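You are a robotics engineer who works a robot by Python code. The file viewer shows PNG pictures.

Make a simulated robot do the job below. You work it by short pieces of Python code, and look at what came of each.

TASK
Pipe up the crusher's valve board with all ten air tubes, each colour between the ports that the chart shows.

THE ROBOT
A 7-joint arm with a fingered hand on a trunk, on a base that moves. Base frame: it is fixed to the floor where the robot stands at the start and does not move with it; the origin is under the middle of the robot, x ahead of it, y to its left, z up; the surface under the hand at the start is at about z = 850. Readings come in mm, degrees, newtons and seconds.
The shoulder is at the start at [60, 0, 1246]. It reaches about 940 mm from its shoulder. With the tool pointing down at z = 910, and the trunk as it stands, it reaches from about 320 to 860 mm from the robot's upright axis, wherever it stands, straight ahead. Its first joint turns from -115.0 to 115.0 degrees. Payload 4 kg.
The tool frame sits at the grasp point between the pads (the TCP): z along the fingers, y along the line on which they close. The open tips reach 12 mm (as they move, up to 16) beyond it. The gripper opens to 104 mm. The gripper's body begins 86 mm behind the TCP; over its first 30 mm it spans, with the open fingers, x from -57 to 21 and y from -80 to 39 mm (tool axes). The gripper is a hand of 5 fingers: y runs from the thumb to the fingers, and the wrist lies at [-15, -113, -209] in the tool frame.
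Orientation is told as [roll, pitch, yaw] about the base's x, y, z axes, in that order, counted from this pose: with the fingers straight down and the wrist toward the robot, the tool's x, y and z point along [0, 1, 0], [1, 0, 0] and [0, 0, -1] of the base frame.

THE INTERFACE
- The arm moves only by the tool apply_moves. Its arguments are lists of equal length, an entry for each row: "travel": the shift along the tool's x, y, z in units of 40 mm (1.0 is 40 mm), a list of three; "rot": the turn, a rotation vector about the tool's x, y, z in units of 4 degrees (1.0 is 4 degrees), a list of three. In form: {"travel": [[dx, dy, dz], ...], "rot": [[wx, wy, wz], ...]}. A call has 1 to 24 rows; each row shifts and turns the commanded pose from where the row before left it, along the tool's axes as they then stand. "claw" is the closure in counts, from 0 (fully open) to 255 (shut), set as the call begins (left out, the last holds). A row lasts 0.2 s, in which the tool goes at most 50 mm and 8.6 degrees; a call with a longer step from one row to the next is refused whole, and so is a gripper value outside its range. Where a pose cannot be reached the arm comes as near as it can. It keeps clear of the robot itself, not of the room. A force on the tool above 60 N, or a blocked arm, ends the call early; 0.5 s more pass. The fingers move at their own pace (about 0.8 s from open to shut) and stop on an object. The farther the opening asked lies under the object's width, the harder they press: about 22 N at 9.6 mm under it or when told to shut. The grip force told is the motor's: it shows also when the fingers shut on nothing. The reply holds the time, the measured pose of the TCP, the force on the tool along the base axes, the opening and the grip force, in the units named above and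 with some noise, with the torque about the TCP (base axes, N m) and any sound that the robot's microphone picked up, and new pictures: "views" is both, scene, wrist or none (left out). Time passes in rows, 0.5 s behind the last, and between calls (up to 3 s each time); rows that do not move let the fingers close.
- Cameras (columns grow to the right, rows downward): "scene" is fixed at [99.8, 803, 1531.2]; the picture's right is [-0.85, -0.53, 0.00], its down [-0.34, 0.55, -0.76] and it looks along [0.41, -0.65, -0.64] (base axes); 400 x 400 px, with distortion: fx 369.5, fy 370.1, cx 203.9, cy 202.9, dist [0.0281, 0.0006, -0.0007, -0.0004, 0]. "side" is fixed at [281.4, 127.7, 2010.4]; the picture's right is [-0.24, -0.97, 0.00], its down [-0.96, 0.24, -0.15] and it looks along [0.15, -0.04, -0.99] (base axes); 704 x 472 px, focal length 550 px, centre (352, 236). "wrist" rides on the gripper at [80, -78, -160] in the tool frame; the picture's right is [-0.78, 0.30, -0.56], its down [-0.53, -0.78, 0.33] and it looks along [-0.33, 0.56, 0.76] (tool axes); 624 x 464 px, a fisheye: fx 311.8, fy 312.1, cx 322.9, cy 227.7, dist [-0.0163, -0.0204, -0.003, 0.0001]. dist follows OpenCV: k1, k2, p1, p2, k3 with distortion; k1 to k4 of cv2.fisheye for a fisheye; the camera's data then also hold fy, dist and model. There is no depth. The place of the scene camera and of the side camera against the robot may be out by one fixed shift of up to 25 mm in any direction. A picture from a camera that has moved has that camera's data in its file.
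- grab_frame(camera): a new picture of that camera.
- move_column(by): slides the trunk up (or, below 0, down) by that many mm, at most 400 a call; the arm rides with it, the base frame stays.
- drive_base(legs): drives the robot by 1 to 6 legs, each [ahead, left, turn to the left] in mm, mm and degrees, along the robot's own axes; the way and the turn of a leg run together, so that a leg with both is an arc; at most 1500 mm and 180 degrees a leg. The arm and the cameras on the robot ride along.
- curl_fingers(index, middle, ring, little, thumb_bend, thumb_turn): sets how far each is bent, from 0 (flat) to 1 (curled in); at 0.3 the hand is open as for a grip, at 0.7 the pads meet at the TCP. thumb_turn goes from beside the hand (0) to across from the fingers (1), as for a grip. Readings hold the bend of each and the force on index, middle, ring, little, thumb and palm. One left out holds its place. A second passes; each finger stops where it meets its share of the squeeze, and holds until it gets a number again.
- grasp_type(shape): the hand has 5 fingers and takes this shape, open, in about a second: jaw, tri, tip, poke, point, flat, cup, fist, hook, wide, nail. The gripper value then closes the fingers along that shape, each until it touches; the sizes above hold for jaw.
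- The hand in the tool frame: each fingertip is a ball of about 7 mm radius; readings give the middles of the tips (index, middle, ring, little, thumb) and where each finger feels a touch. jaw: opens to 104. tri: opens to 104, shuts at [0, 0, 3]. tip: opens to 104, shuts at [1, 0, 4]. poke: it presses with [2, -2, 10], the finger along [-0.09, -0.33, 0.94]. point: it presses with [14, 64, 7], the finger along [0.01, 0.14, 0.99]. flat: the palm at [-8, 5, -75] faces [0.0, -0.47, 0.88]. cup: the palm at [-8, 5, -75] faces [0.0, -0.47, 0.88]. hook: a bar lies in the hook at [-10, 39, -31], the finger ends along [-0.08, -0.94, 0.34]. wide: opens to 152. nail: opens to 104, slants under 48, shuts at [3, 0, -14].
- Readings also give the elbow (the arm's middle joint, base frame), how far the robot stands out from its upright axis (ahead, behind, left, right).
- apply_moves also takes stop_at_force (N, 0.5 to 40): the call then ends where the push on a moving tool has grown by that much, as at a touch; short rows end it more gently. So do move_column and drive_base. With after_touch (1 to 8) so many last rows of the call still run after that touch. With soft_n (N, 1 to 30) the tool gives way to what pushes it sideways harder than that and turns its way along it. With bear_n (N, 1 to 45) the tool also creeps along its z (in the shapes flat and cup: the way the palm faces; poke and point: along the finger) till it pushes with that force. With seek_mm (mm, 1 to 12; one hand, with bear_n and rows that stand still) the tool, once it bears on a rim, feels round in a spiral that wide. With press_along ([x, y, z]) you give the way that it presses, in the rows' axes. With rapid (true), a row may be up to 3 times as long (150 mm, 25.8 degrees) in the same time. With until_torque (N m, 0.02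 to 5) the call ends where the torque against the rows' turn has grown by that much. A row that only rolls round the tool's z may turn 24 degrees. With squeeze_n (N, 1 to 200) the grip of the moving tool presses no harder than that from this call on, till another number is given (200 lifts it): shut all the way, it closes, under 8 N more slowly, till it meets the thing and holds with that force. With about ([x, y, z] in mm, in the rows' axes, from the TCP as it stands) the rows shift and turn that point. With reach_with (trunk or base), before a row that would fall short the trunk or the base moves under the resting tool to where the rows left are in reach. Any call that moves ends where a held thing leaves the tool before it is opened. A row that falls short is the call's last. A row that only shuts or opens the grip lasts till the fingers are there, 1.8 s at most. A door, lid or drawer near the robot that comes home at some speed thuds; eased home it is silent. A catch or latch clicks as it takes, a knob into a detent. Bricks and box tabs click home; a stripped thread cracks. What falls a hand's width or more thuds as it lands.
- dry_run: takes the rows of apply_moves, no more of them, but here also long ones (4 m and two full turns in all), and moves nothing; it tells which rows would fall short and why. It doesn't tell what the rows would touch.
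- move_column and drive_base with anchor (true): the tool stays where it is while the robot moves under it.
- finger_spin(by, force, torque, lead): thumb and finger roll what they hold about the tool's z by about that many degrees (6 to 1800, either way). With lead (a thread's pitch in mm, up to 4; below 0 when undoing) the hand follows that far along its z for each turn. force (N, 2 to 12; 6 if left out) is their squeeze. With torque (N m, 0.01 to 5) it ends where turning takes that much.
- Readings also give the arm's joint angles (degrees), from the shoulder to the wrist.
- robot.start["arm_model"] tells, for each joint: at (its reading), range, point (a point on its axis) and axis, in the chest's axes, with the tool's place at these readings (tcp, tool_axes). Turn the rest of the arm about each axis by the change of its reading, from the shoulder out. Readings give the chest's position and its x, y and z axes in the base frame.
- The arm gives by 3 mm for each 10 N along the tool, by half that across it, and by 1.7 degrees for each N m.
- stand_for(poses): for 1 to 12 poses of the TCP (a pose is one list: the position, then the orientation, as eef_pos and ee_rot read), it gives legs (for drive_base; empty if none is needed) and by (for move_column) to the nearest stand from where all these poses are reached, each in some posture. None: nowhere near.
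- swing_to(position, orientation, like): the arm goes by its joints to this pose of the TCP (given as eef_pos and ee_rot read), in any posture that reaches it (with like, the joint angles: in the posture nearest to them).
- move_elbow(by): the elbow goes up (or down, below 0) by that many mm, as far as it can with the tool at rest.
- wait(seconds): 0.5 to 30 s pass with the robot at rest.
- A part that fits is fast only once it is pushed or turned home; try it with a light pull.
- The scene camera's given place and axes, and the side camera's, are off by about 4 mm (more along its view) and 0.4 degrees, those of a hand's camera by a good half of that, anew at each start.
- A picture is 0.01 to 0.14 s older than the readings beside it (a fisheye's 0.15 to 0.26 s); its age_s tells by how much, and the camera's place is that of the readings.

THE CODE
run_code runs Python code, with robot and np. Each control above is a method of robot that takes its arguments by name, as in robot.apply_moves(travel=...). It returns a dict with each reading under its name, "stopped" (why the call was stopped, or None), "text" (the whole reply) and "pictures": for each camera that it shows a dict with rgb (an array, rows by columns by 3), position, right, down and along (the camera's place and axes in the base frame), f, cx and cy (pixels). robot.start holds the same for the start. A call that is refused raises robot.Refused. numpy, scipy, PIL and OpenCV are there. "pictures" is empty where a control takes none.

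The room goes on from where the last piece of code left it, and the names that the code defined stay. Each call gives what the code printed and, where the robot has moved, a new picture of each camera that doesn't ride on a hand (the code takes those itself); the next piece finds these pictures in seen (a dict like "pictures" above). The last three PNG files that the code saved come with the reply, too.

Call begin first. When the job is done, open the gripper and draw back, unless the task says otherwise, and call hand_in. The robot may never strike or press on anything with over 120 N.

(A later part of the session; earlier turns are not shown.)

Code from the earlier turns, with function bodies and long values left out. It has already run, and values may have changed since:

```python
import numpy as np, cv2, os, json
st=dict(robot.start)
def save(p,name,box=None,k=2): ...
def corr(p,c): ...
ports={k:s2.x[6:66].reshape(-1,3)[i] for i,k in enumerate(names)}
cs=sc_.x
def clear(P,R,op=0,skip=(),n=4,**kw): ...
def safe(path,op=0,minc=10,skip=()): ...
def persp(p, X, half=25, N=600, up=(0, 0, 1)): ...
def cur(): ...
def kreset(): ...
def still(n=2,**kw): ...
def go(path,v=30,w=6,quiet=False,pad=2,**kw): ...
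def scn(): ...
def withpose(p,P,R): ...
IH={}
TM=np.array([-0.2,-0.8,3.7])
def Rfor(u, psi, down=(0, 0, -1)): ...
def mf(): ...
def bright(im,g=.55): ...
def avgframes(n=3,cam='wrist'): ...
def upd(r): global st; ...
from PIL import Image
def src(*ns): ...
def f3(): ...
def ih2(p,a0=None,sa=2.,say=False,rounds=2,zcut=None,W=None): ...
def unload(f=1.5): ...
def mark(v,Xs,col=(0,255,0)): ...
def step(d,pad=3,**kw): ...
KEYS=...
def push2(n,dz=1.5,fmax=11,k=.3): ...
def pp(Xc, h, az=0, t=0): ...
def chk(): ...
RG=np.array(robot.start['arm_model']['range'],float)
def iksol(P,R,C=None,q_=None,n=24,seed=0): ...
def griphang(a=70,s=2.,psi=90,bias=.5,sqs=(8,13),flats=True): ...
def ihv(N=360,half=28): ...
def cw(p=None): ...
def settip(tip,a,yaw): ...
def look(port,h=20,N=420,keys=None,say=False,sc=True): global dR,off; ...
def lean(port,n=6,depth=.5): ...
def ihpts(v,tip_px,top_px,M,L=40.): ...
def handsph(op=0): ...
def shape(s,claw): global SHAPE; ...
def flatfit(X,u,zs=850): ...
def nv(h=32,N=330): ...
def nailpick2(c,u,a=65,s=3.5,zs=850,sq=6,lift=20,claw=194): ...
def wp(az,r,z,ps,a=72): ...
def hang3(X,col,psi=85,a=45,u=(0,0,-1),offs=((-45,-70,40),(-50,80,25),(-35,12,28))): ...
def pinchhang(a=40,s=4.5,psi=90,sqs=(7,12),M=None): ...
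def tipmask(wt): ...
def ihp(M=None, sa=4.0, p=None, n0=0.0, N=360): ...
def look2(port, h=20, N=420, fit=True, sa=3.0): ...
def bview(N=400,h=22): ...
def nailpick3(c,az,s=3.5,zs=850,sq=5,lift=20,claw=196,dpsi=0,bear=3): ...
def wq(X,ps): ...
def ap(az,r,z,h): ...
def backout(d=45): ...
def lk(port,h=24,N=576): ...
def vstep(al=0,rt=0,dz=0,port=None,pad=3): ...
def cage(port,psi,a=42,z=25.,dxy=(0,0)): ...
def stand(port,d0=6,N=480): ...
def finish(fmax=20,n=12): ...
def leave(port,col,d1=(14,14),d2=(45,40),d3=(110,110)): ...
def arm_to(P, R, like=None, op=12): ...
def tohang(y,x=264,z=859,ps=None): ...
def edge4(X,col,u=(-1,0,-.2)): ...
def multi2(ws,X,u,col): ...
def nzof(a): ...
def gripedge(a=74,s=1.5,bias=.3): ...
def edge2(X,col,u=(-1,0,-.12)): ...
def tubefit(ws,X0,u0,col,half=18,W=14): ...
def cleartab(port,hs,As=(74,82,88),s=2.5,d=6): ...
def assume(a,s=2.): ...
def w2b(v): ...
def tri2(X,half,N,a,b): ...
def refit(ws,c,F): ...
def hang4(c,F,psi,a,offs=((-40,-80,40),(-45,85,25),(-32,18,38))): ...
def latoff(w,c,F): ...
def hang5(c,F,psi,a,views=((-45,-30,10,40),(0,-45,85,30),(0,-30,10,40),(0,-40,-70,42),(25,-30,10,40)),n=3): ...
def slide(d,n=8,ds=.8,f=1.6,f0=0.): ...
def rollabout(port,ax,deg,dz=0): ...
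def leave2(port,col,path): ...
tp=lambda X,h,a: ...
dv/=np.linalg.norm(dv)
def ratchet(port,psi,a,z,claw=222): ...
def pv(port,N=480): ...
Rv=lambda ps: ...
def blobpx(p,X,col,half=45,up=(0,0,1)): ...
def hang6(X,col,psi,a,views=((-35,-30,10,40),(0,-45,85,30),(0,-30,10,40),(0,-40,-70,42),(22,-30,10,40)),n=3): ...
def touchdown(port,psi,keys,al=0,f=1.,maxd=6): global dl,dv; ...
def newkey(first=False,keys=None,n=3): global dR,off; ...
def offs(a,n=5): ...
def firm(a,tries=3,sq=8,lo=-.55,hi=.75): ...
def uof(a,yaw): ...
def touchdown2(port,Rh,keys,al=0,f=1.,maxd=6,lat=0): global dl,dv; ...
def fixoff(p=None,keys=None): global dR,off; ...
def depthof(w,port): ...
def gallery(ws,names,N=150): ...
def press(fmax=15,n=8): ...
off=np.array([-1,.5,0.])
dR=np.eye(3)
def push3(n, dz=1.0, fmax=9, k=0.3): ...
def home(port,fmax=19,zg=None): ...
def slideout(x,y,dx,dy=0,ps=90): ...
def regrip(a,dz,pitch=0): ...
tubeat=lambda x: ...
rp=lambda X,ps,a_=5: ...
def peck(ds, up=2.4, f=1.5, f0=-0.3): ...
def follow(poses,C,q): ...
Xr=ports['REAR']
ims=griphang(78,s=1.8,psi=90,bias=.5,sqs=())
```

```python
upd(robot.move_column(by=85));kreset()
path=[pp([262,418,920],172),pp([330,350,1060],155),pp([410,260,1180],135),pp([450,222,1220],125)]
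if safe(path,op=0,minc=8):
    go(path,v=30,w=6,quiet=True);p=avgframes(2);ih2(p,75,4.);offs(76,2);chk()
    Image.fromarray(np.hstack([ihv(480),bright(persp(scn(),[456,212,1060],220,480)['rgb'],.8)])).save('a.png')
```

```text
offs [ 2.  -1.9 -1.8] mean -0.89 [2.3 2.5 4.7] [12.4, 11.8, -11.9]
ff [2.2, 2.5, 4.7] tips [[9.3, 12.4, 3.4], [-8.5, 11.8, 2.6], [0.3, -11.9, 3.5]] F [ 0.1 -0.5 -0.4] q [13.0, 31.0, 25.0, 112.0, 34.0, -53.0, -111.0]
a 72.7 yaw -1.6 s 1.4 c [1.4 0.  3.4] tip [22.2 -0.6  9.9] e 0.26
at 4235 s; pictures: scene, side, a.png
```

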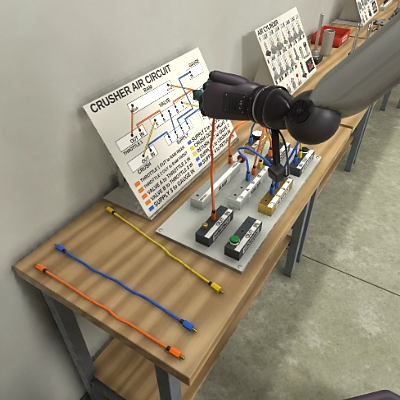

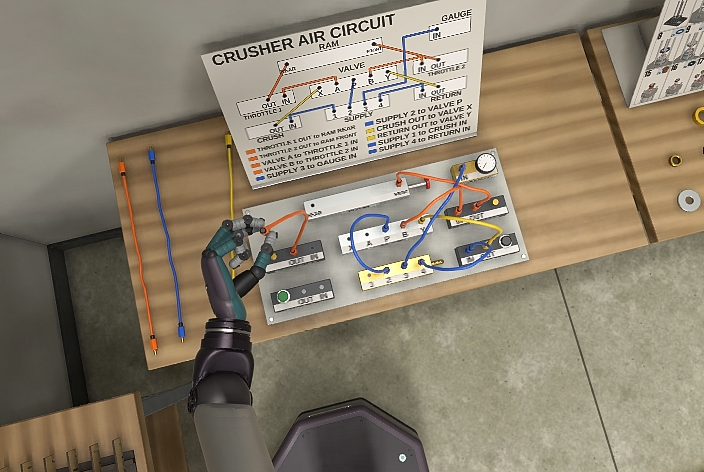

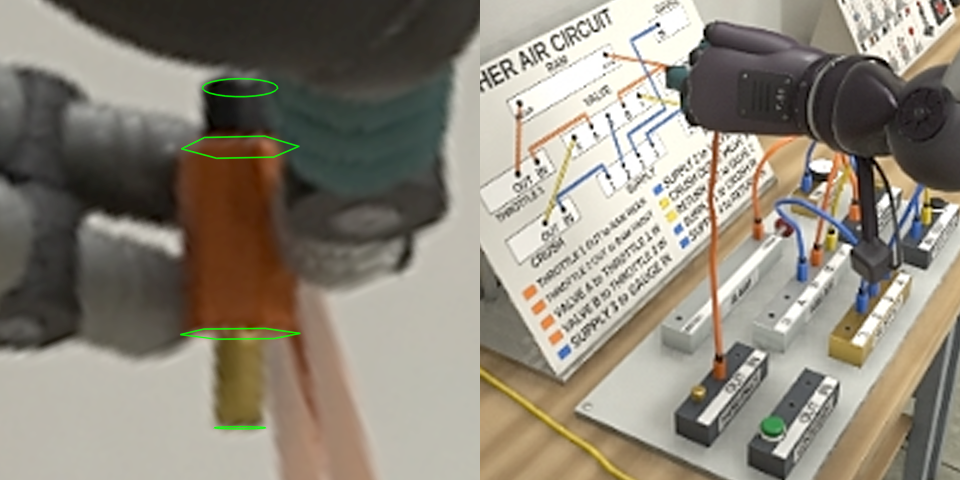

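```python
path=[pp([425,290,1140],122),pp([430,350,1040],118),pp([490,345,1010],112),pp([550,280,1005],105),pp([552,200,1000],100)]
if safe(path,op=0,minc=8):
    go(path,v=22,w=6,quiet=True);p=avgframes(2);ih2(p,73,4.);offs(76,2);chk()
    Image.fromarray(np.hstack([ihv(480),bright(persp(scn(),[500,212,1000],200,480)['rgb'],.8)])).save('a.png');save(bright(p['rgb'],.8),'b.png',k=1.4)
```

```text
offs [ 2.  -1.6 -2.5] mean -1.12 [2.3 2.4 4.5] [12.4, 12.1, -11.9]
ff [2.3, 2.4, 4.5] tips [[9.3, 12.4, 3.4], [-8.0, 12.1, 2.6], [0.3, -11.9, 3.5]] F [-0.3 -0.2 -0.1] q [0.0, 76.0, 20.0, 65.0, 53.0, -66.0, -122.0]
a 71.8 yaw -1.0 s 1.1 c [0.9 0.5 4. ] tip [21.6  0.1 10.8] e 0.46
at 4242 s; pictures: scene, side, a.png, b.png
```

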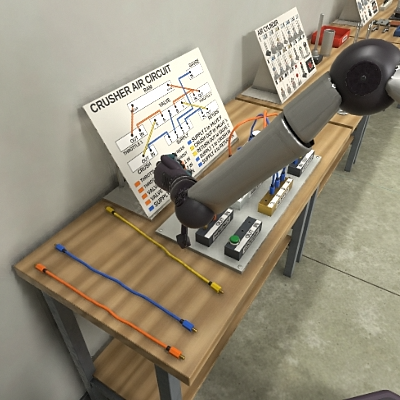

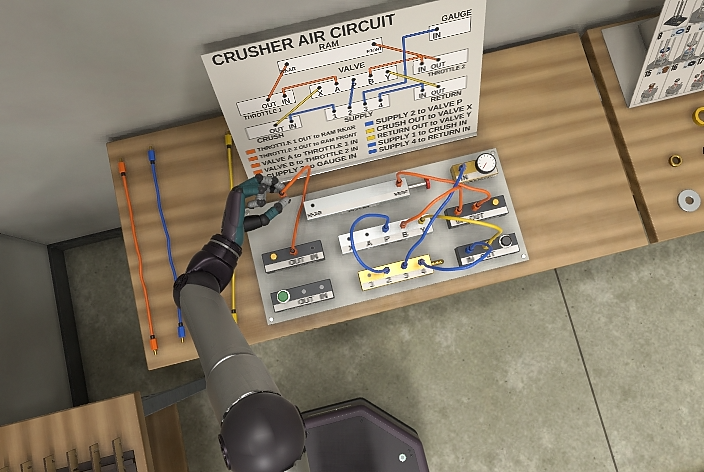

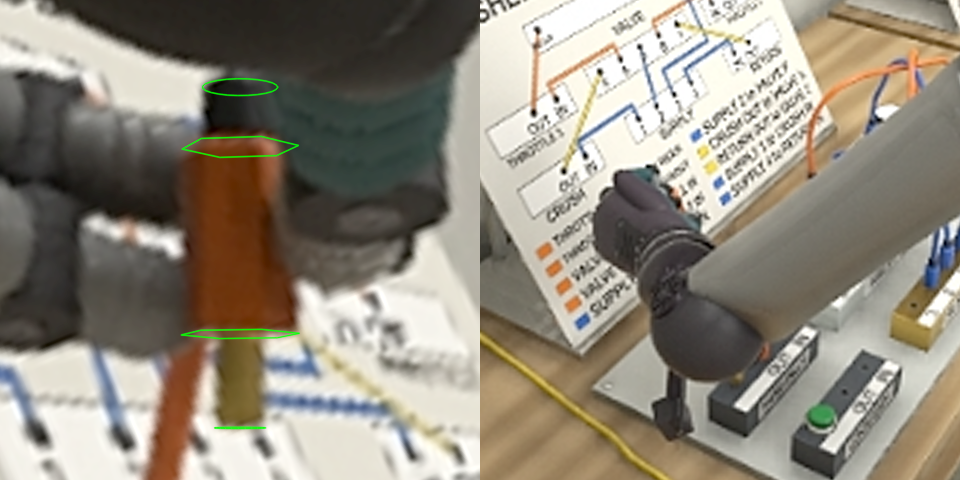

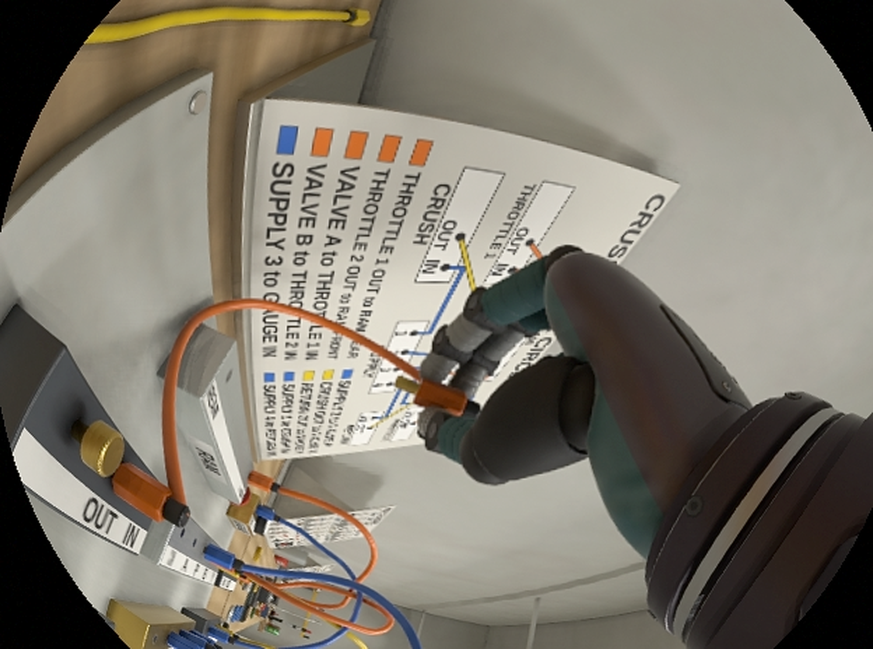

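```python
settip([21.9,-.4,10.5],72,-1.5);ims=[];n0=len(KEYS)
poses=[pp([535,180,1005],100,-80,25),pp([538,170,995],100,-80,10),pp([541,160,975],100),pp([541,156,950],100),pp([541,155,932],100)]
if safe(poses,op=0,minc=4):
    for i,(P,R) in enumerate(poses):
        go([(P,R)],v=15,w=5,quiet=True);ims.append(newkey(first=(i==0),n=2)[::2,::2]);print(off)
    KR=KEYS[n0:];p=avgframes(2);ih2(p,72,3.);chk();offs(76,2);Image.fromarray(ihv(400)).save('a.png');Image.fromarray(np.vstack([np.hstack(ims[:3]),np.hstack(ims[3:]+[ims[4]*0])])).save('b.png')
```

```text
locate [-0.3 -0.1 -0.1] [0.15, -0.04, 0.09] {'REAR': 0.1, 'X': 0.2, 'A': 0.1, 'T1IN': 0.2, 'S1': 0.1}
[-0.3 -0.1 -0.1]
rloc [-1.1 -0.3  0.4] [0.13, -0.14, 0.07] n 208 near 31 med px 0.14
[-1.1 -0.3  0.4]
rloc [-0.3  0.9  1.1] [0.05, -0.01, 0.0] n 396 near 36 med px 0.16
[-0.3  0.9  1.1]
rloc [-0.7  0.7  1. ] [0.04, -0.02, -0.07] n 356 near 7 med px 0.09
[-0.7  0.7  1. ]
rloc [-0.5  1.3  1.3] [0.06, 0.05, -0.1] n 270 near 0 med px 0.06
[-0.5  1.3  1.3]
ff [2.3, 2.3, 4.6] tips [[9.3, 12.4, 3.4], [-8.9, 11.9, 3.4], [-0.3, -10.4, 2.8]] F [-0.3  0.  -0.1] q [4.0, 83.0, 18.0, 63.0, 48.0, -64.0, -116.0]
offs [ 1.8 -2.7 -1.6] mean -1.03 [2.3 2.3 4.6] [12.4, 11.9, -10.4]
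a 76.1 yaw -4.1 s 1.1 c [1.1 0.6 3.8] tip [22.2 -0.9  9. ] e 0.44
at 4251 s; pictures: scene, side, a.png, b.png
```

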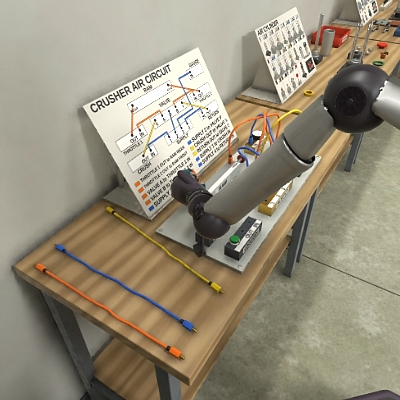

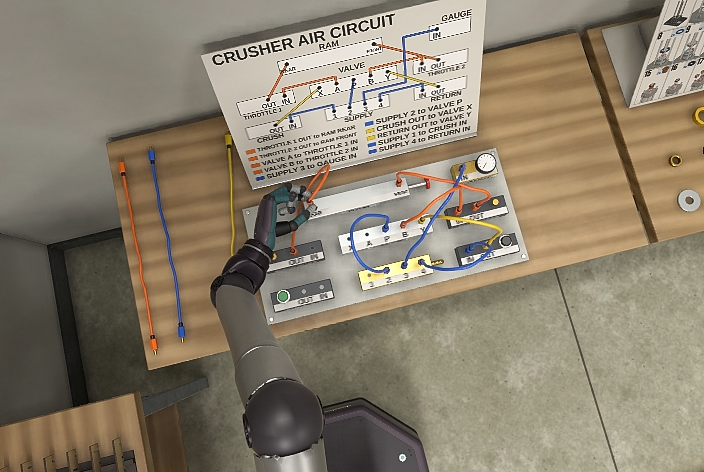

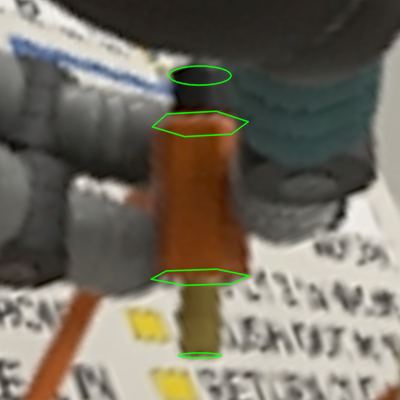

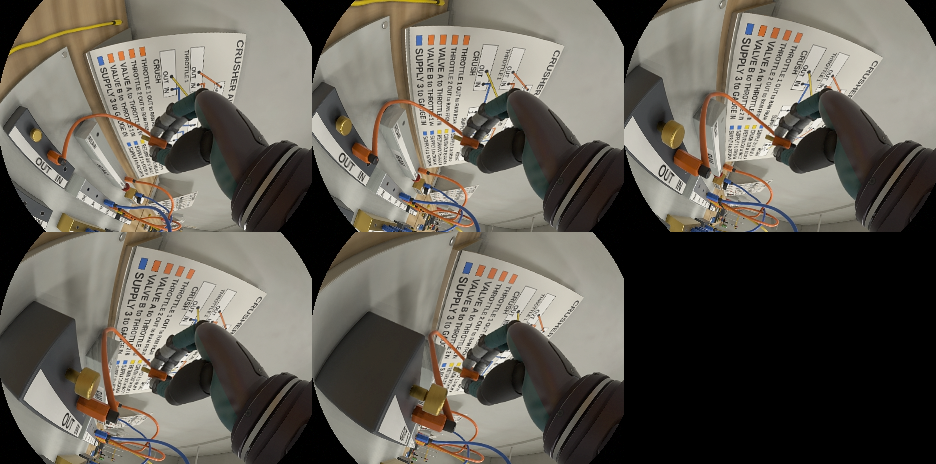

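```python
X=ports['REAR'];v2=persp(corr(avgframes(4,'side'),cs),X+[0,0,5],75,560,up=(1,0,0))
w=withpose(p,cur()[0]+off,dR@cur()[1]);v1=persp(w,X+[0,0,15],60,560)
Image.fromarray(np.hstack([bright(mark(v1,[X]),.8),bright(mark(v2,[X]),.8)])).save('a.png')
w3=KR[1]['w'];w4=KR[0]['w'];Image.fromarray(np.hstack([bright(mark(persp(k_,X+[0,0,15],70,560),[X]),.8) for k_ in (w4,w3)])).save('b.png')
```

```text
at 4251 s; pictures: a.png, b.png
```

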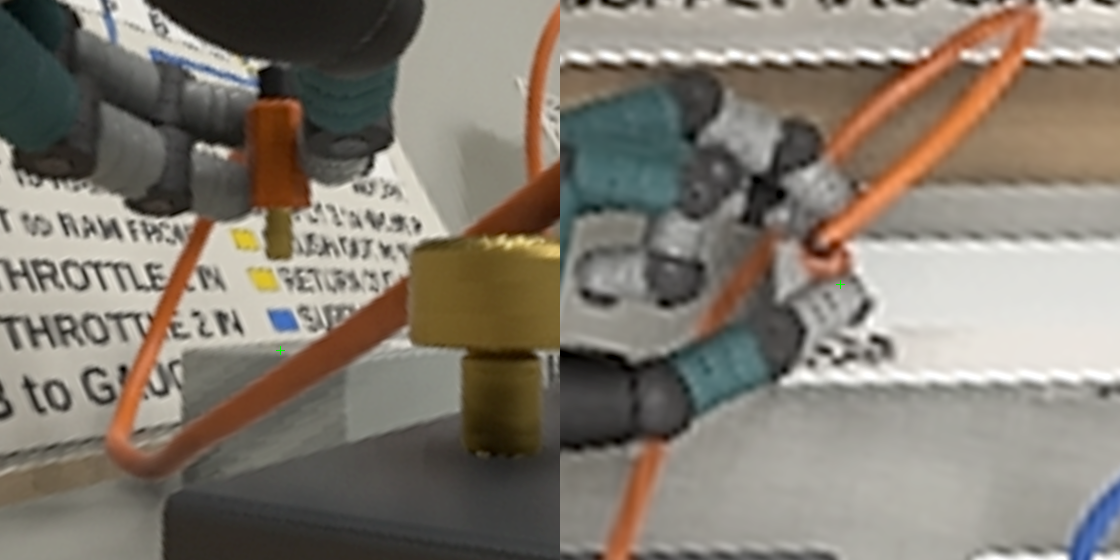

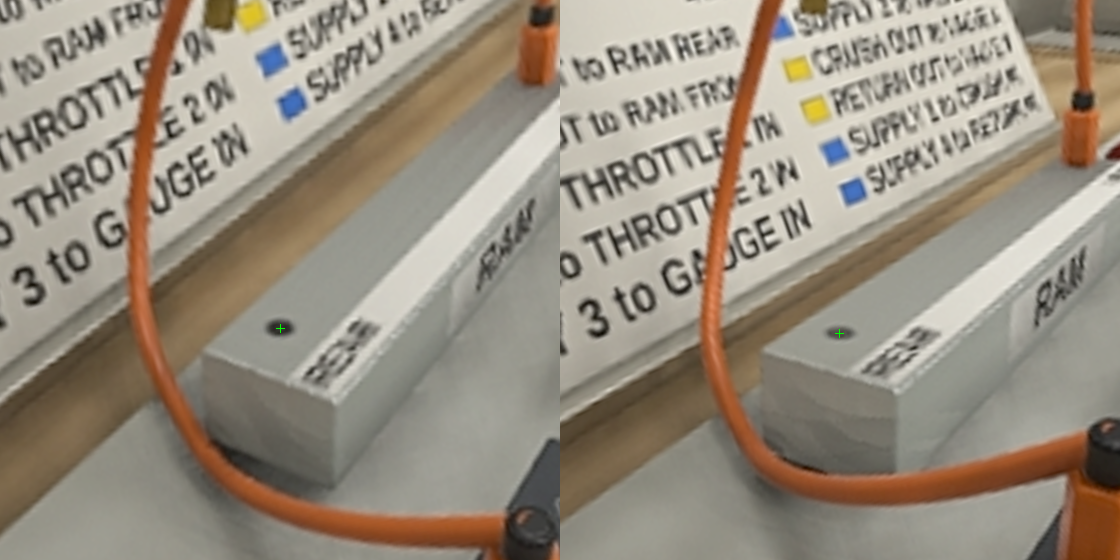

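```python
settip([22.,-.5,10.],73,-2.5)
P,R=pp([541,155,932],91)
if safe([(P,R)],op=0,minc=3):
    go([(P,R)],v=10,w=4,quiet=True);im0=newkey(keys=KR[-3:],n=2);KR.append(KEYS[-1])
    Rh=Rfor(IH['u'],1);print(clear(X-[0,0,6]-Rh@IH['tip'],Rh))
    r=touchdown2('REAR',Rh,KR[-2:],al=.3,maxd=7,f=1.3)
    if r:
        im=look('REAR',h=24,keys=KR[-2:],say=True,sc=False);offs(76,2);Image.fromarray(np.hstack([r[1],im])).save('a.png')
```

```text
rloc [-1.   0.8  1.7] [-0.19, 0.03, -0.22] n 439 near 1 med px 0.07
[(0.4, 'cam', 'table'), (2.5, 'index', 'ram'), (9.6, 'thumb', 'ram'), (19.0, 'mid', 'ram')]
tip-port [-0.3 -0.2  7.3] tilt [ 0.2 -0. ] F [ 0.  -0.2 -0.1]
lowered 2.8 [0.8, 1.2, 1.1, 1.6] [ 0.  -0.1  3.9]
rloc [-0.9  1.   3.6] [-0.06, -0.03, -0.05] n 233 near 1 med px 0.07
tip-port [ 0.7  0.2 -2.9] tilt [0.1 0.1] F [ 0.  -0.1  3.9]
offs [ 1.  -3.6 -2.1] mean -1.72 [2.6 2.7 4.8] [12.3, 11.9, -10.7]
at 4259 s; pictures: scene, side, a.png
```

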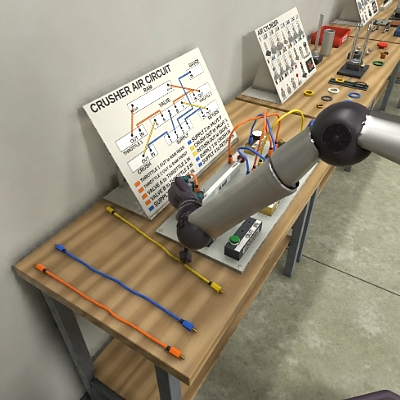

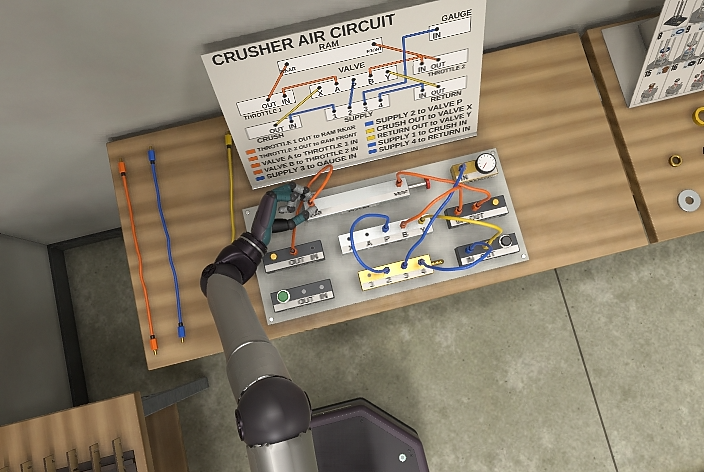

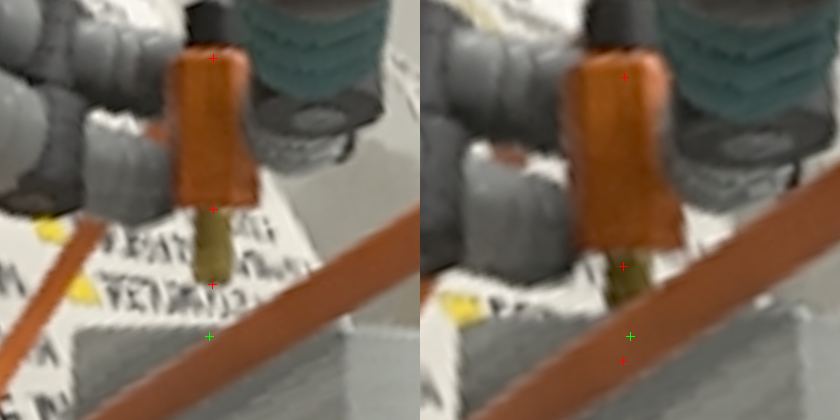

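```python
def hexbot(port):
    return None
def peck2(ds,z0=0,up=3.,f=1.6,f0=-.2,dz=.8,good=-1.5):
    # lift clear, shift, lower until the force shows; z counts from the start
    z=z0;res=[]
    for d in ds:
        step([0,0,up-z],pad=2);z=up;step([d[0],d[1],0],pad=2);step([0,0,-(up-1.2)],pad=2);z=1.2;o=[]
        for k in range(7):
            step([0,0,-dz],pad=3);z-=dz;F_=mf();o.append(F_.round(1).tolist())
            if F_[2]-f0>f: break
        zc=z+(F_[2]-f0-f)/1.7;res.append(zc);print(np.round(d[:2],1),'zc %.1f'%zc,o)
        if zc<good: break
    return z,res
step([0,0,1.5]);print(mf())
z,res=peck2([dv*1.5,dv*1.5]);im=look('REAR',h=24,keys=KR[-2:],say=True,sc=False);offs(76,2)
v2=persp(corr(avgframes(4,'side'),cs),X+[0,0,20],30,420,up=(1,0,0))
Image.fromarray(np.hstack([im,bright(mark(v2,[X,X+[0,0,20],X+[0,0,40]]),.8)])).save('a.png')
```

```text
[-0.2 -0.1  2.8]
[ 0.6 -1.4] zc 1.0 [[-0.3, 0.8, 2.4]]
[ 0.6 -1.4] zc 0.6 [[-0.8, 1.0, 1.7]]
rloc [-0.4  0.5  2.6] [0.02, 0.02, -0.07] n 238 near 1 med px 0.06
tip-port [ 2.2 -3.  -1.6] tilt [0.  0.1] F [-0.8  1.   1.7]
offs [ 1.9 -3.1 -0.7] mean -0.66 [3.2 2.8 5.7] [11.6, 12.4, -11.3]
at 4266 s; pictures: scene, side, a.png
```

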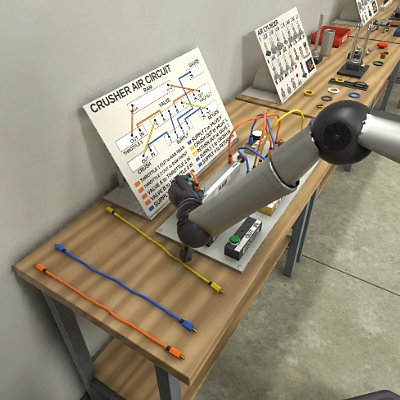

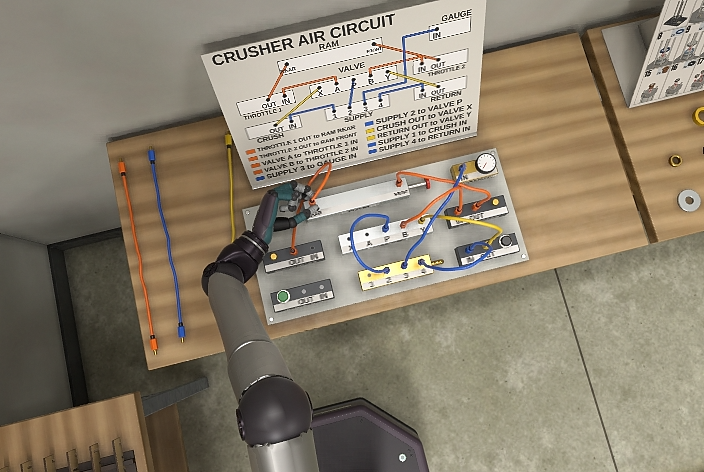

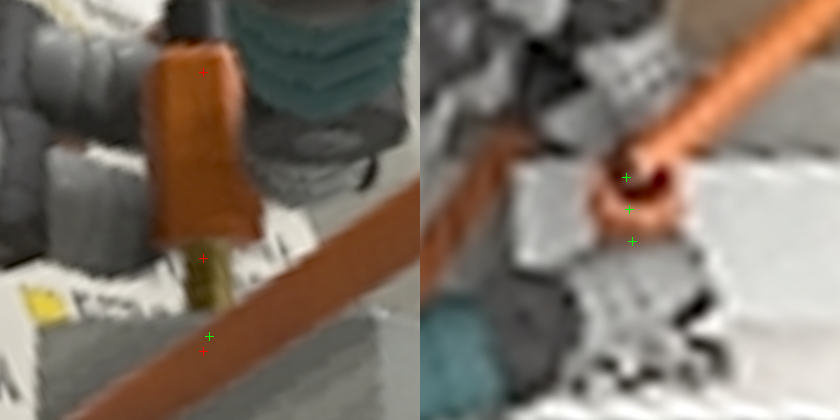

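```python
print(st['wrist_torque'],mf())
z,res=peck2([-dv*3.,-dv*1.5,-dv*1.5],z0=z,good=-.8);print(st['wrist_torque']);im=look('REAR',h=24,keys=KR[-2:],say=True,sc=False);offs(76,2)
v2=persp(corr(avgframes(4,'side'),cs),X+[0,0,20],30,420,up=(1,0,0))
Image.fromarray(np.hstack([im,bright(mark(v2,[X,X+[0,0,20],X+[0,0,40]]),.8)])).save('a.png')
```

```text
[0.04, 0.0, -0.03] [-0.3  0.2  2.4]
[-1.2  2.7] zc 1.0 [[0.3, -0.4, 2.4]]
[-0.6  1.4] zc 1.1 [[0.9, 0.1, 2.6]]
[-0.6  1.4] zc 1.0 [[1.5, -0.9, 2.5]]
[-0.02, -0.05, 0.03]
rloc [0.  0.8 2.9] [-0.01, -0.03, -0.09] n 234 near 1 med px 0.06
tip-port [ 0.1  2.8 -1.3] tilt [0.1 0.1] F [ 1.5 -0.9  2.5]
offs [ 0.9 -3.9 -1.2] mean -1.35 [4.1 2.3 5.6] [12.1, 11.2, -10.6]
at 4278 s; pictures: scene, side, a.png
```

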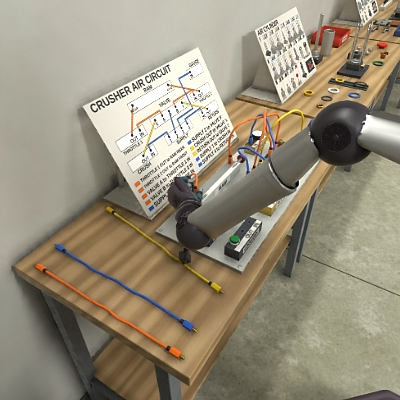

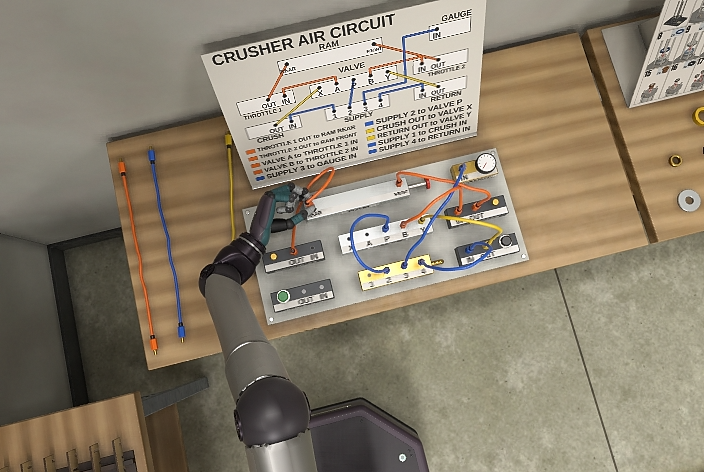

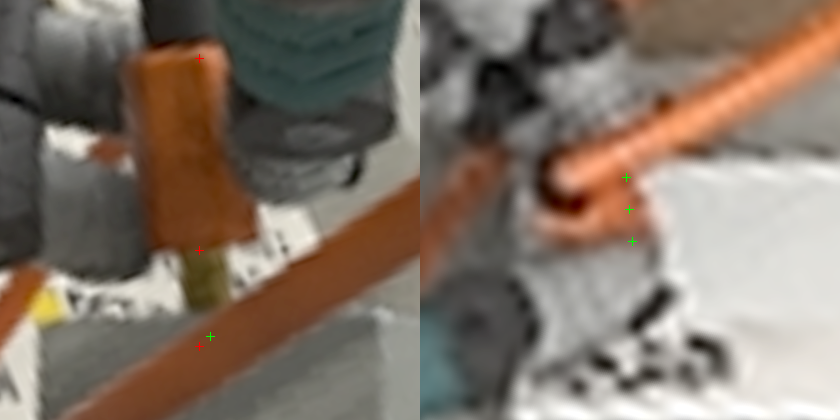

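```python
for i in range(3): step([.25,-1.5,0],pad=2);print(mf())
def sv(port,N=420,n=4):
    X=ports[port];v2=persp(corr(avgframes(n,'side'),cs),X+[0,0,20],30,N,up=(1,0,0));return bright(mark(v2,[X,X+[0,0,20],X+[0,0,40]]),.8)
im0=sv('REAR');r=push3(3,fmax=5.5);still(2,squeeze_n=10);r=push3(4,fmax=8.5);print(r,st['wrist_torque'])
im=look('REAR',h=24,keys=KR[-2:],say=True,sc=False);offs(76,2);Image.fromarray(np.hstack([im0,im,sv('REAR')])).save('a.png')
```

```text
[ 1.3 -0.1  2.8]
[1.9 0.7 3. ]
[1.1 1.2 3. ]
1.0 [0.9 1.9 4.1]  | 2.0 [0.6 1.  4.3]  | 3.0 [0.8 1.2 4.8]  | 
1.0 [0.5 0.6 5.9]  | 2.0 [0.8 1.1 6.6]  | 3.0 [1.  0.9 8. ]  | 4.0 [1.8 1.1 8.4]  | 
4.0 [0.02, -0.03, 0.01]
rloc [0.6 1.5 4.7] [-0.05, -0.16, -0.07] n 214 near 1 med px 0.07
tip-port [ 2.3  0.7 -6.1] tilt [0.2 0. ] F [1.8 1.1 8.4]
offs [ 1.3 -3.6 -1.7] mean -1.39 [5.7 4.8 8.4] [11.2, 11.6, -7.8]
at 4287 s; pictures: scene, side, a.png
```

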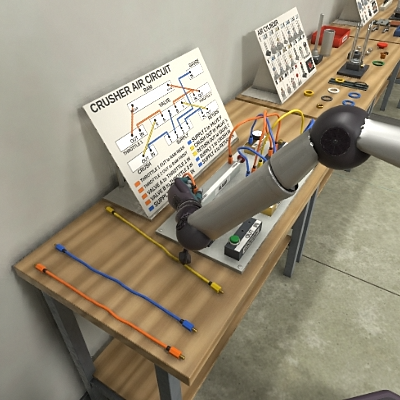

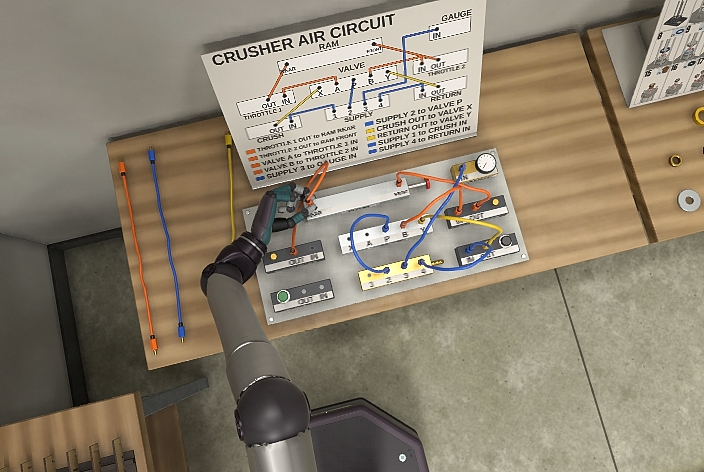

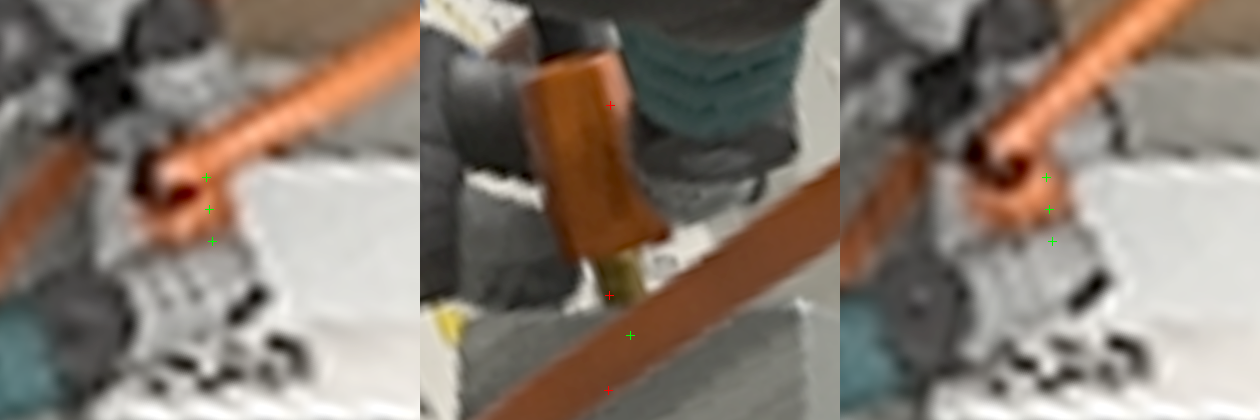

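```python
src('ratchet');ims=[]
for i in range(4):
    step([-.7,-.9,0],pad=2);print(mf())
    if i in (1,3): ims+=[look('REAR',h=24,keys=KR[-2:],sc=False),sv('REAR',n=3)]
offs(76,2);Image.fromarray(np.hstack(ims)).save('a.png')
```

```text
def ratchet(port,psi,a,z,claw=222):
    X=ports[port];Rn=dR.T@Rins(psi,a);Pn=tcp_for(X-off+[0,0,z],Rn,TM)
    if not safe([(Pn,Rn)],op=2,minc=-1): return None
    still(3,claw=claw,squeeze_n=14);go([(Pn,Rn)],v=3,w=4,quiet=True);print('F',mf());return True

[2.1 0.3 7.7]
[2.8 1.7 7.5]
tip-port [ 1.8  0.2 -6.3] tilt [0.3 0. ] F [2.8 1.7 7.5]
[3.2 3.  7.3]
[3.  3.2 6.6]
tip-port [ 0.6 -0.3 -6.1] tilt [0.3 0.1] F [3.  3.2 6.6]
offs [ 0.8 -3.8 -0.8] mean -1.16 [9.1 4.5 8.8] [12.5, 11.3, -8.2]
at 4290 s; pictures: scene, side, a.png
```

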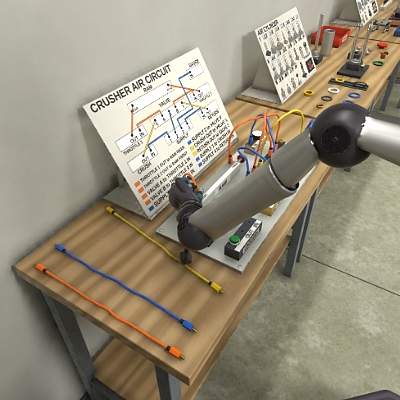

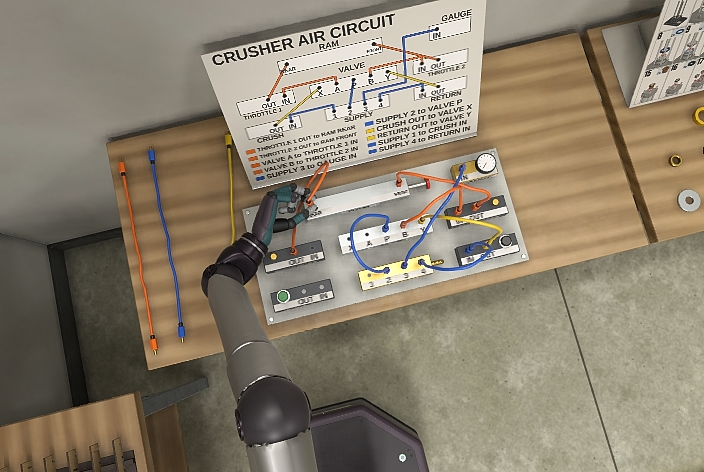

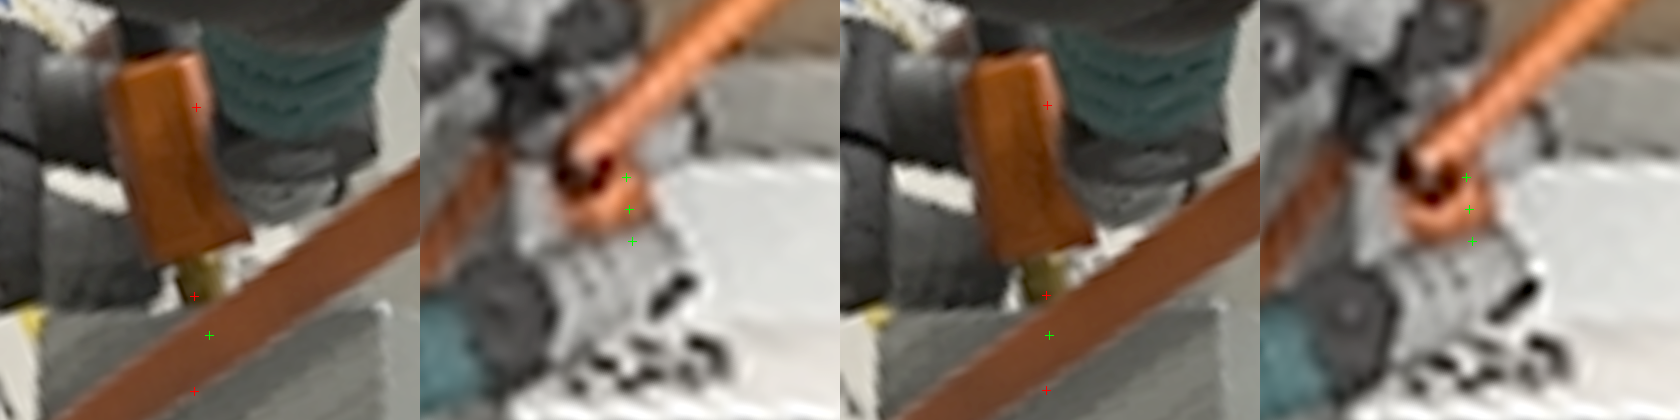

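```python
step([1.2,1.5,2.5],pad=3);print(mf());L=np.array([6.5,9.6]);ax=np.array([L[1],-L[0],0])/np.hypot(*L);ims=[]
off=off-[0,0,1.]
for i in range(3):
    rollabout('REAR',ax,3.6)
    F_=mf()
    if F_[2]<2.5: step([0,0,-1.]);print('down',mf())
ims+=[look('REAR',h=24,keys=KR[-4:],sc=False,say=True),sv('REAR',n=3)]
offs(76,2);Image.fromarray(np.hstack(ims)).save('a.png');print('grip',cur()[0]+off+dR@cur()[1]@TM-X)
```

```text
[2.6 2.2 4.7]
[2.7 2.2 4.2] [] [7.8, 4.2, 8.9]
[2.4 1.9 2.9] [] [8.4, 4.2, 8.8]
[2.3 2.  3. ] [] [8.2, 4.3, 8.9]
rloc [-0.9  0.3  1. ] [-0.34, 0.34, -0.14] n 541 near 2 med px 0.06
tip-port [ 0.1  0.4 -5.5] tilt [5.9 8.7] F [2.3 2.  3. ]
offs [ 0.6 -4.6 -0.2] mean -1.10 [8.2 4.3 8.9] [12.5, 10.3, -8.4]
grip [-3.5 -3.6 16.9]
at 4295 s; pictures: scene, side, a.png
```

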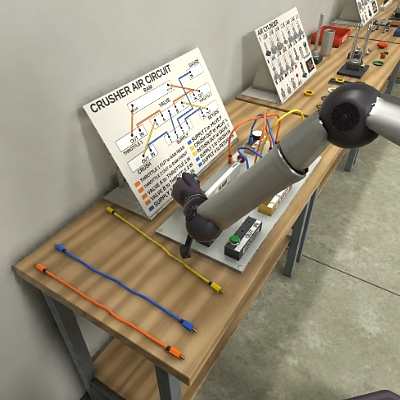

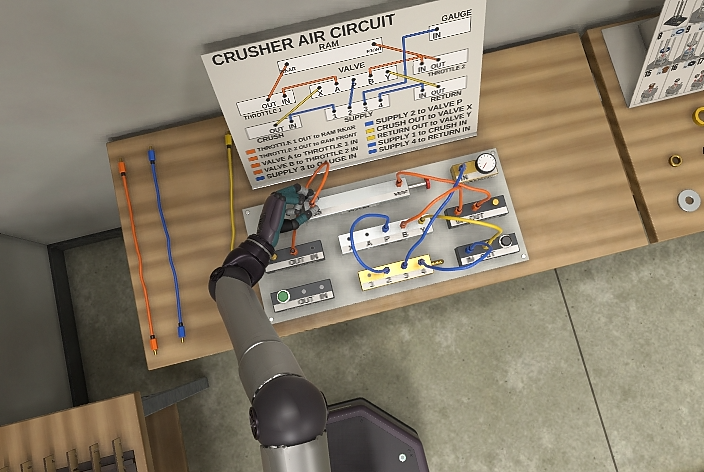

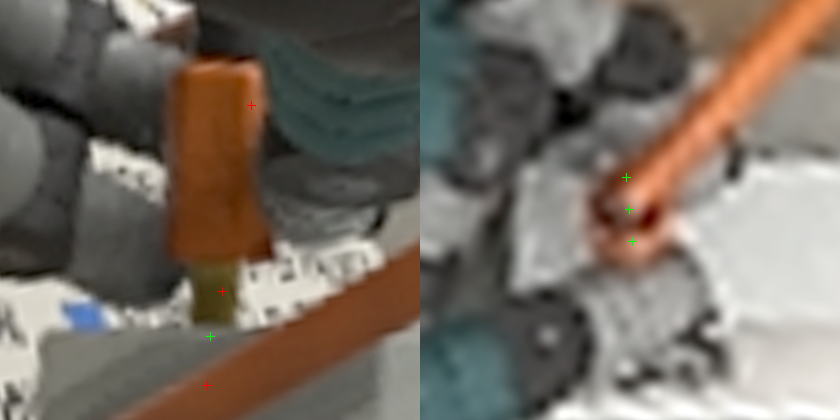

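```python
step([1.2,.9,0]);print(mf());push2(5,1.,9,k=.15)
ims=[look('REAR',h=24,keys=KR[-4:],sc=False,say=True),sv('REAR',n=3)];offs(76,2);Image.fromarray(np.hstack(ims)).save('a.png');print('grip',cur()[0]+off+dR@cur()[1]@TM-X)
```

```text
[1.5 1.3 3.9]
1.0 [0.6 1.6 3.7] [7.1, 4.1, 9.8]  | 2.0 [0.6 1.3 4.4] [7.9, 4.1, 9.8]  | 3.0 [1.4 1.3 6.1] [9.5, 4.2, 9.6]  | 4.0 [0.1 1.5 7.8] [12.2, 4.2, 10.1]  | 5.0 [-0.2  1.8  8.5] [12.3, 4.1, 10.1]  | 
rloc [-0.5 -1.4  4.4] [-0.08, -0.14, -0.14] n 533 near 2 med px 0.06
tip-port [ 2.3  0.8 -7.1] tilt [6.3 9. ] F [-0.2  1.8  8.5]
offs [ 2.6 -3.9 -0.6] mean -0.59 [12.4  4.  10.1] [11.7, 10.3, -8.2]
grip [-1.3 -3.7 16.1]
at 4300 s; pictures: scene, side, a.png
```

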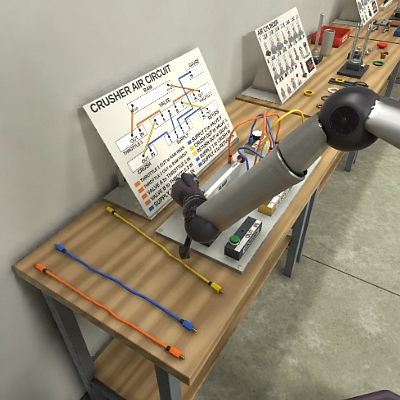

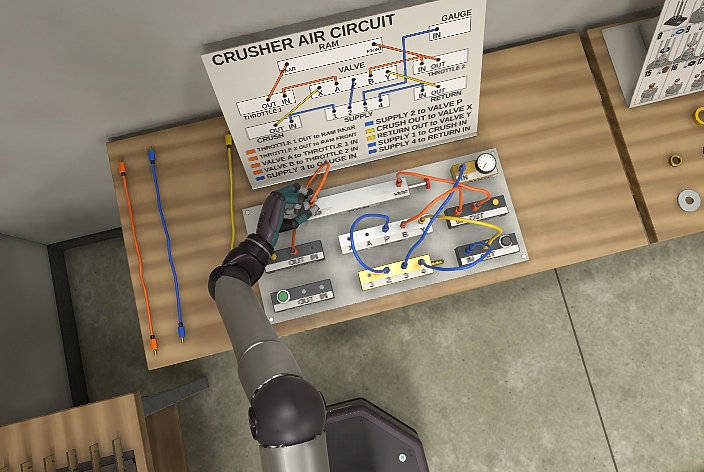

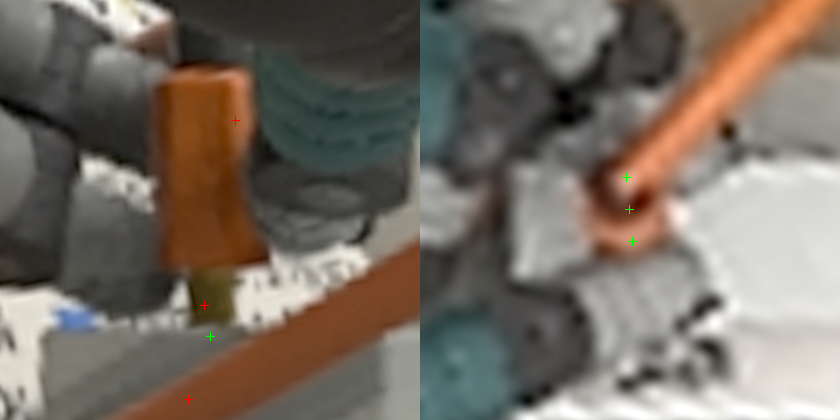

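```python
unload(2.);look('REAR',h=24,keys=KR[-4:],sc=False)
r=ratchet('REAR',1,74,21.5,claw=221)
ims=[look('REAR',h=24,keys=KR[-4:],sc=False,say=True),sv('REAR',n=3)];f3();Image.fromarray(np.hstack(ims)).save('a.png');print('grip',cur()[0]+off+dR@cur()[1]@TM-X)
```

```text
unloaded [0.9 1.  1.7]
tip-port [ 1.9  0.8 -6.6] tilt [6.1 9.2] F [0.9 1.  1.7]
F [ 0.1 -0.2 -0.1]
rloc [-1.7 -0.4  0.2] [0.78, -0.49, -0.15] n 445 near 1 med px 0.07
tip-port [-0.2 -0.  -1.2] tilt [-1.9 -0.4] F [ 0.1 -0.2 -0.1]
bend [0.65, 0.65, 0.64] ff [0.0, 0.0, 0.0] tips [[8.3, 14.3, 3.7], [-9.0, 14.5, 4.5], [-0.2, -14.8, 3.6]] [] F [0.0, 0.3, -0.1]
grip [-0.7 -0.4 21.9]
at 4305 s; pictures: scene, side, a.png
```

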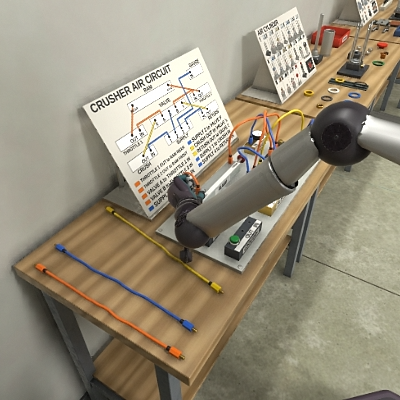

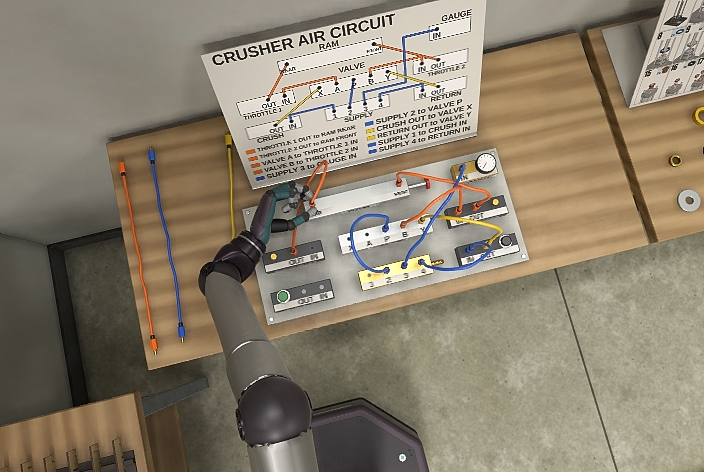

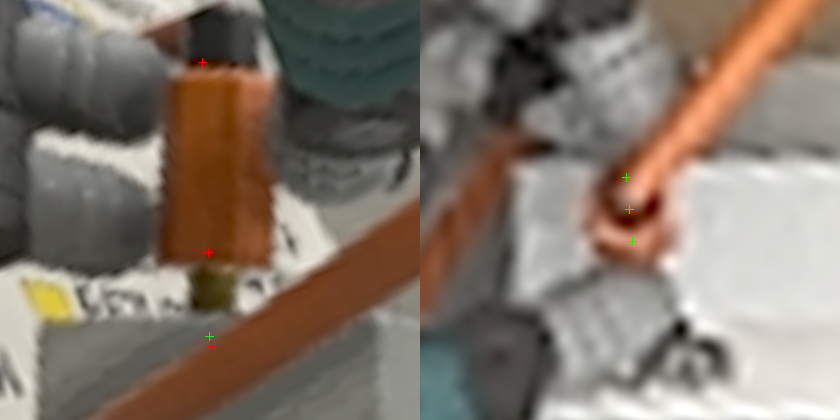

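```python
step([0,-.6,-1.5],pad=3);still(7,claw=255,squeeze_n=3);m,Ff=offs(76,2);still(2,squeeze_n=10);m,Ff=offs(76,1)
ims=[look('REAR',h=24,keys=KR[-4:],sc=False)]
push2(6,1.1,8.5,k=0.)
ims+=[look('REAR',h=24,keys=KR[-4:],sc=False,say=True),sv('REAR',n=3)];offs(76,2);Image.fromarray(np.hstack(ims)).save('a.png');print('grip',cur()[0]+off+dR@cur()[1]@TM-X,st['wrist_torque'])
```

```text
offs [ 0.3 -0.9 -1.7] mean -1.02 [1.5 1.1 2.6] [11.1, 11.3, -13.4]
offs [ 1.3 -1.9 -1.1] mean -0.72 [5.9 4.  9.3] [11.1, 11.3, -12.2]
tip-port [-0.2 -1.3 -1.9] tilt [-2.3 -1.3] F [0.3 0.2 0. ]
1.1 [-0.1  0.2  0.8] [5.6, 4.1, 9.7]  | 2.2 [1.1 0.4 3.2] [5.9, 4.6, 9.8]  | 3.3 [ 0.6 -0.1  5. ] [5.9, 5.2, 9.7]  | 4.4 [ 1.1 -0.3  5.6] [5.6, 5.5, 9.9]  | 5.5 [ 1.4 -0.2  6.6] [5.7, 5.6, 9.7]  | 6.6 [1.6 0.5 8.1] [5.6, 5.8, 10.0]  | 
rloc [ 0.2 -0.6  4.5] [-0.3, -0.29, -0.13] n 418 near 1 med px 0.07
tip-port [ 1.2 -1.5 -5.5] tilt [-2.1 -1.5] F [1.6 0.5 8.1]
offs [ 1.3 -0.6 -1.4] mean -0.53 [ 5.7  5.8 10. ] [10.1, 11.3, -10.9]
grip [ 1.  -1.4 17.9] [-0.01, -0.02, 0.02]
at 4315 s; pictures: scene, side, a.png
```

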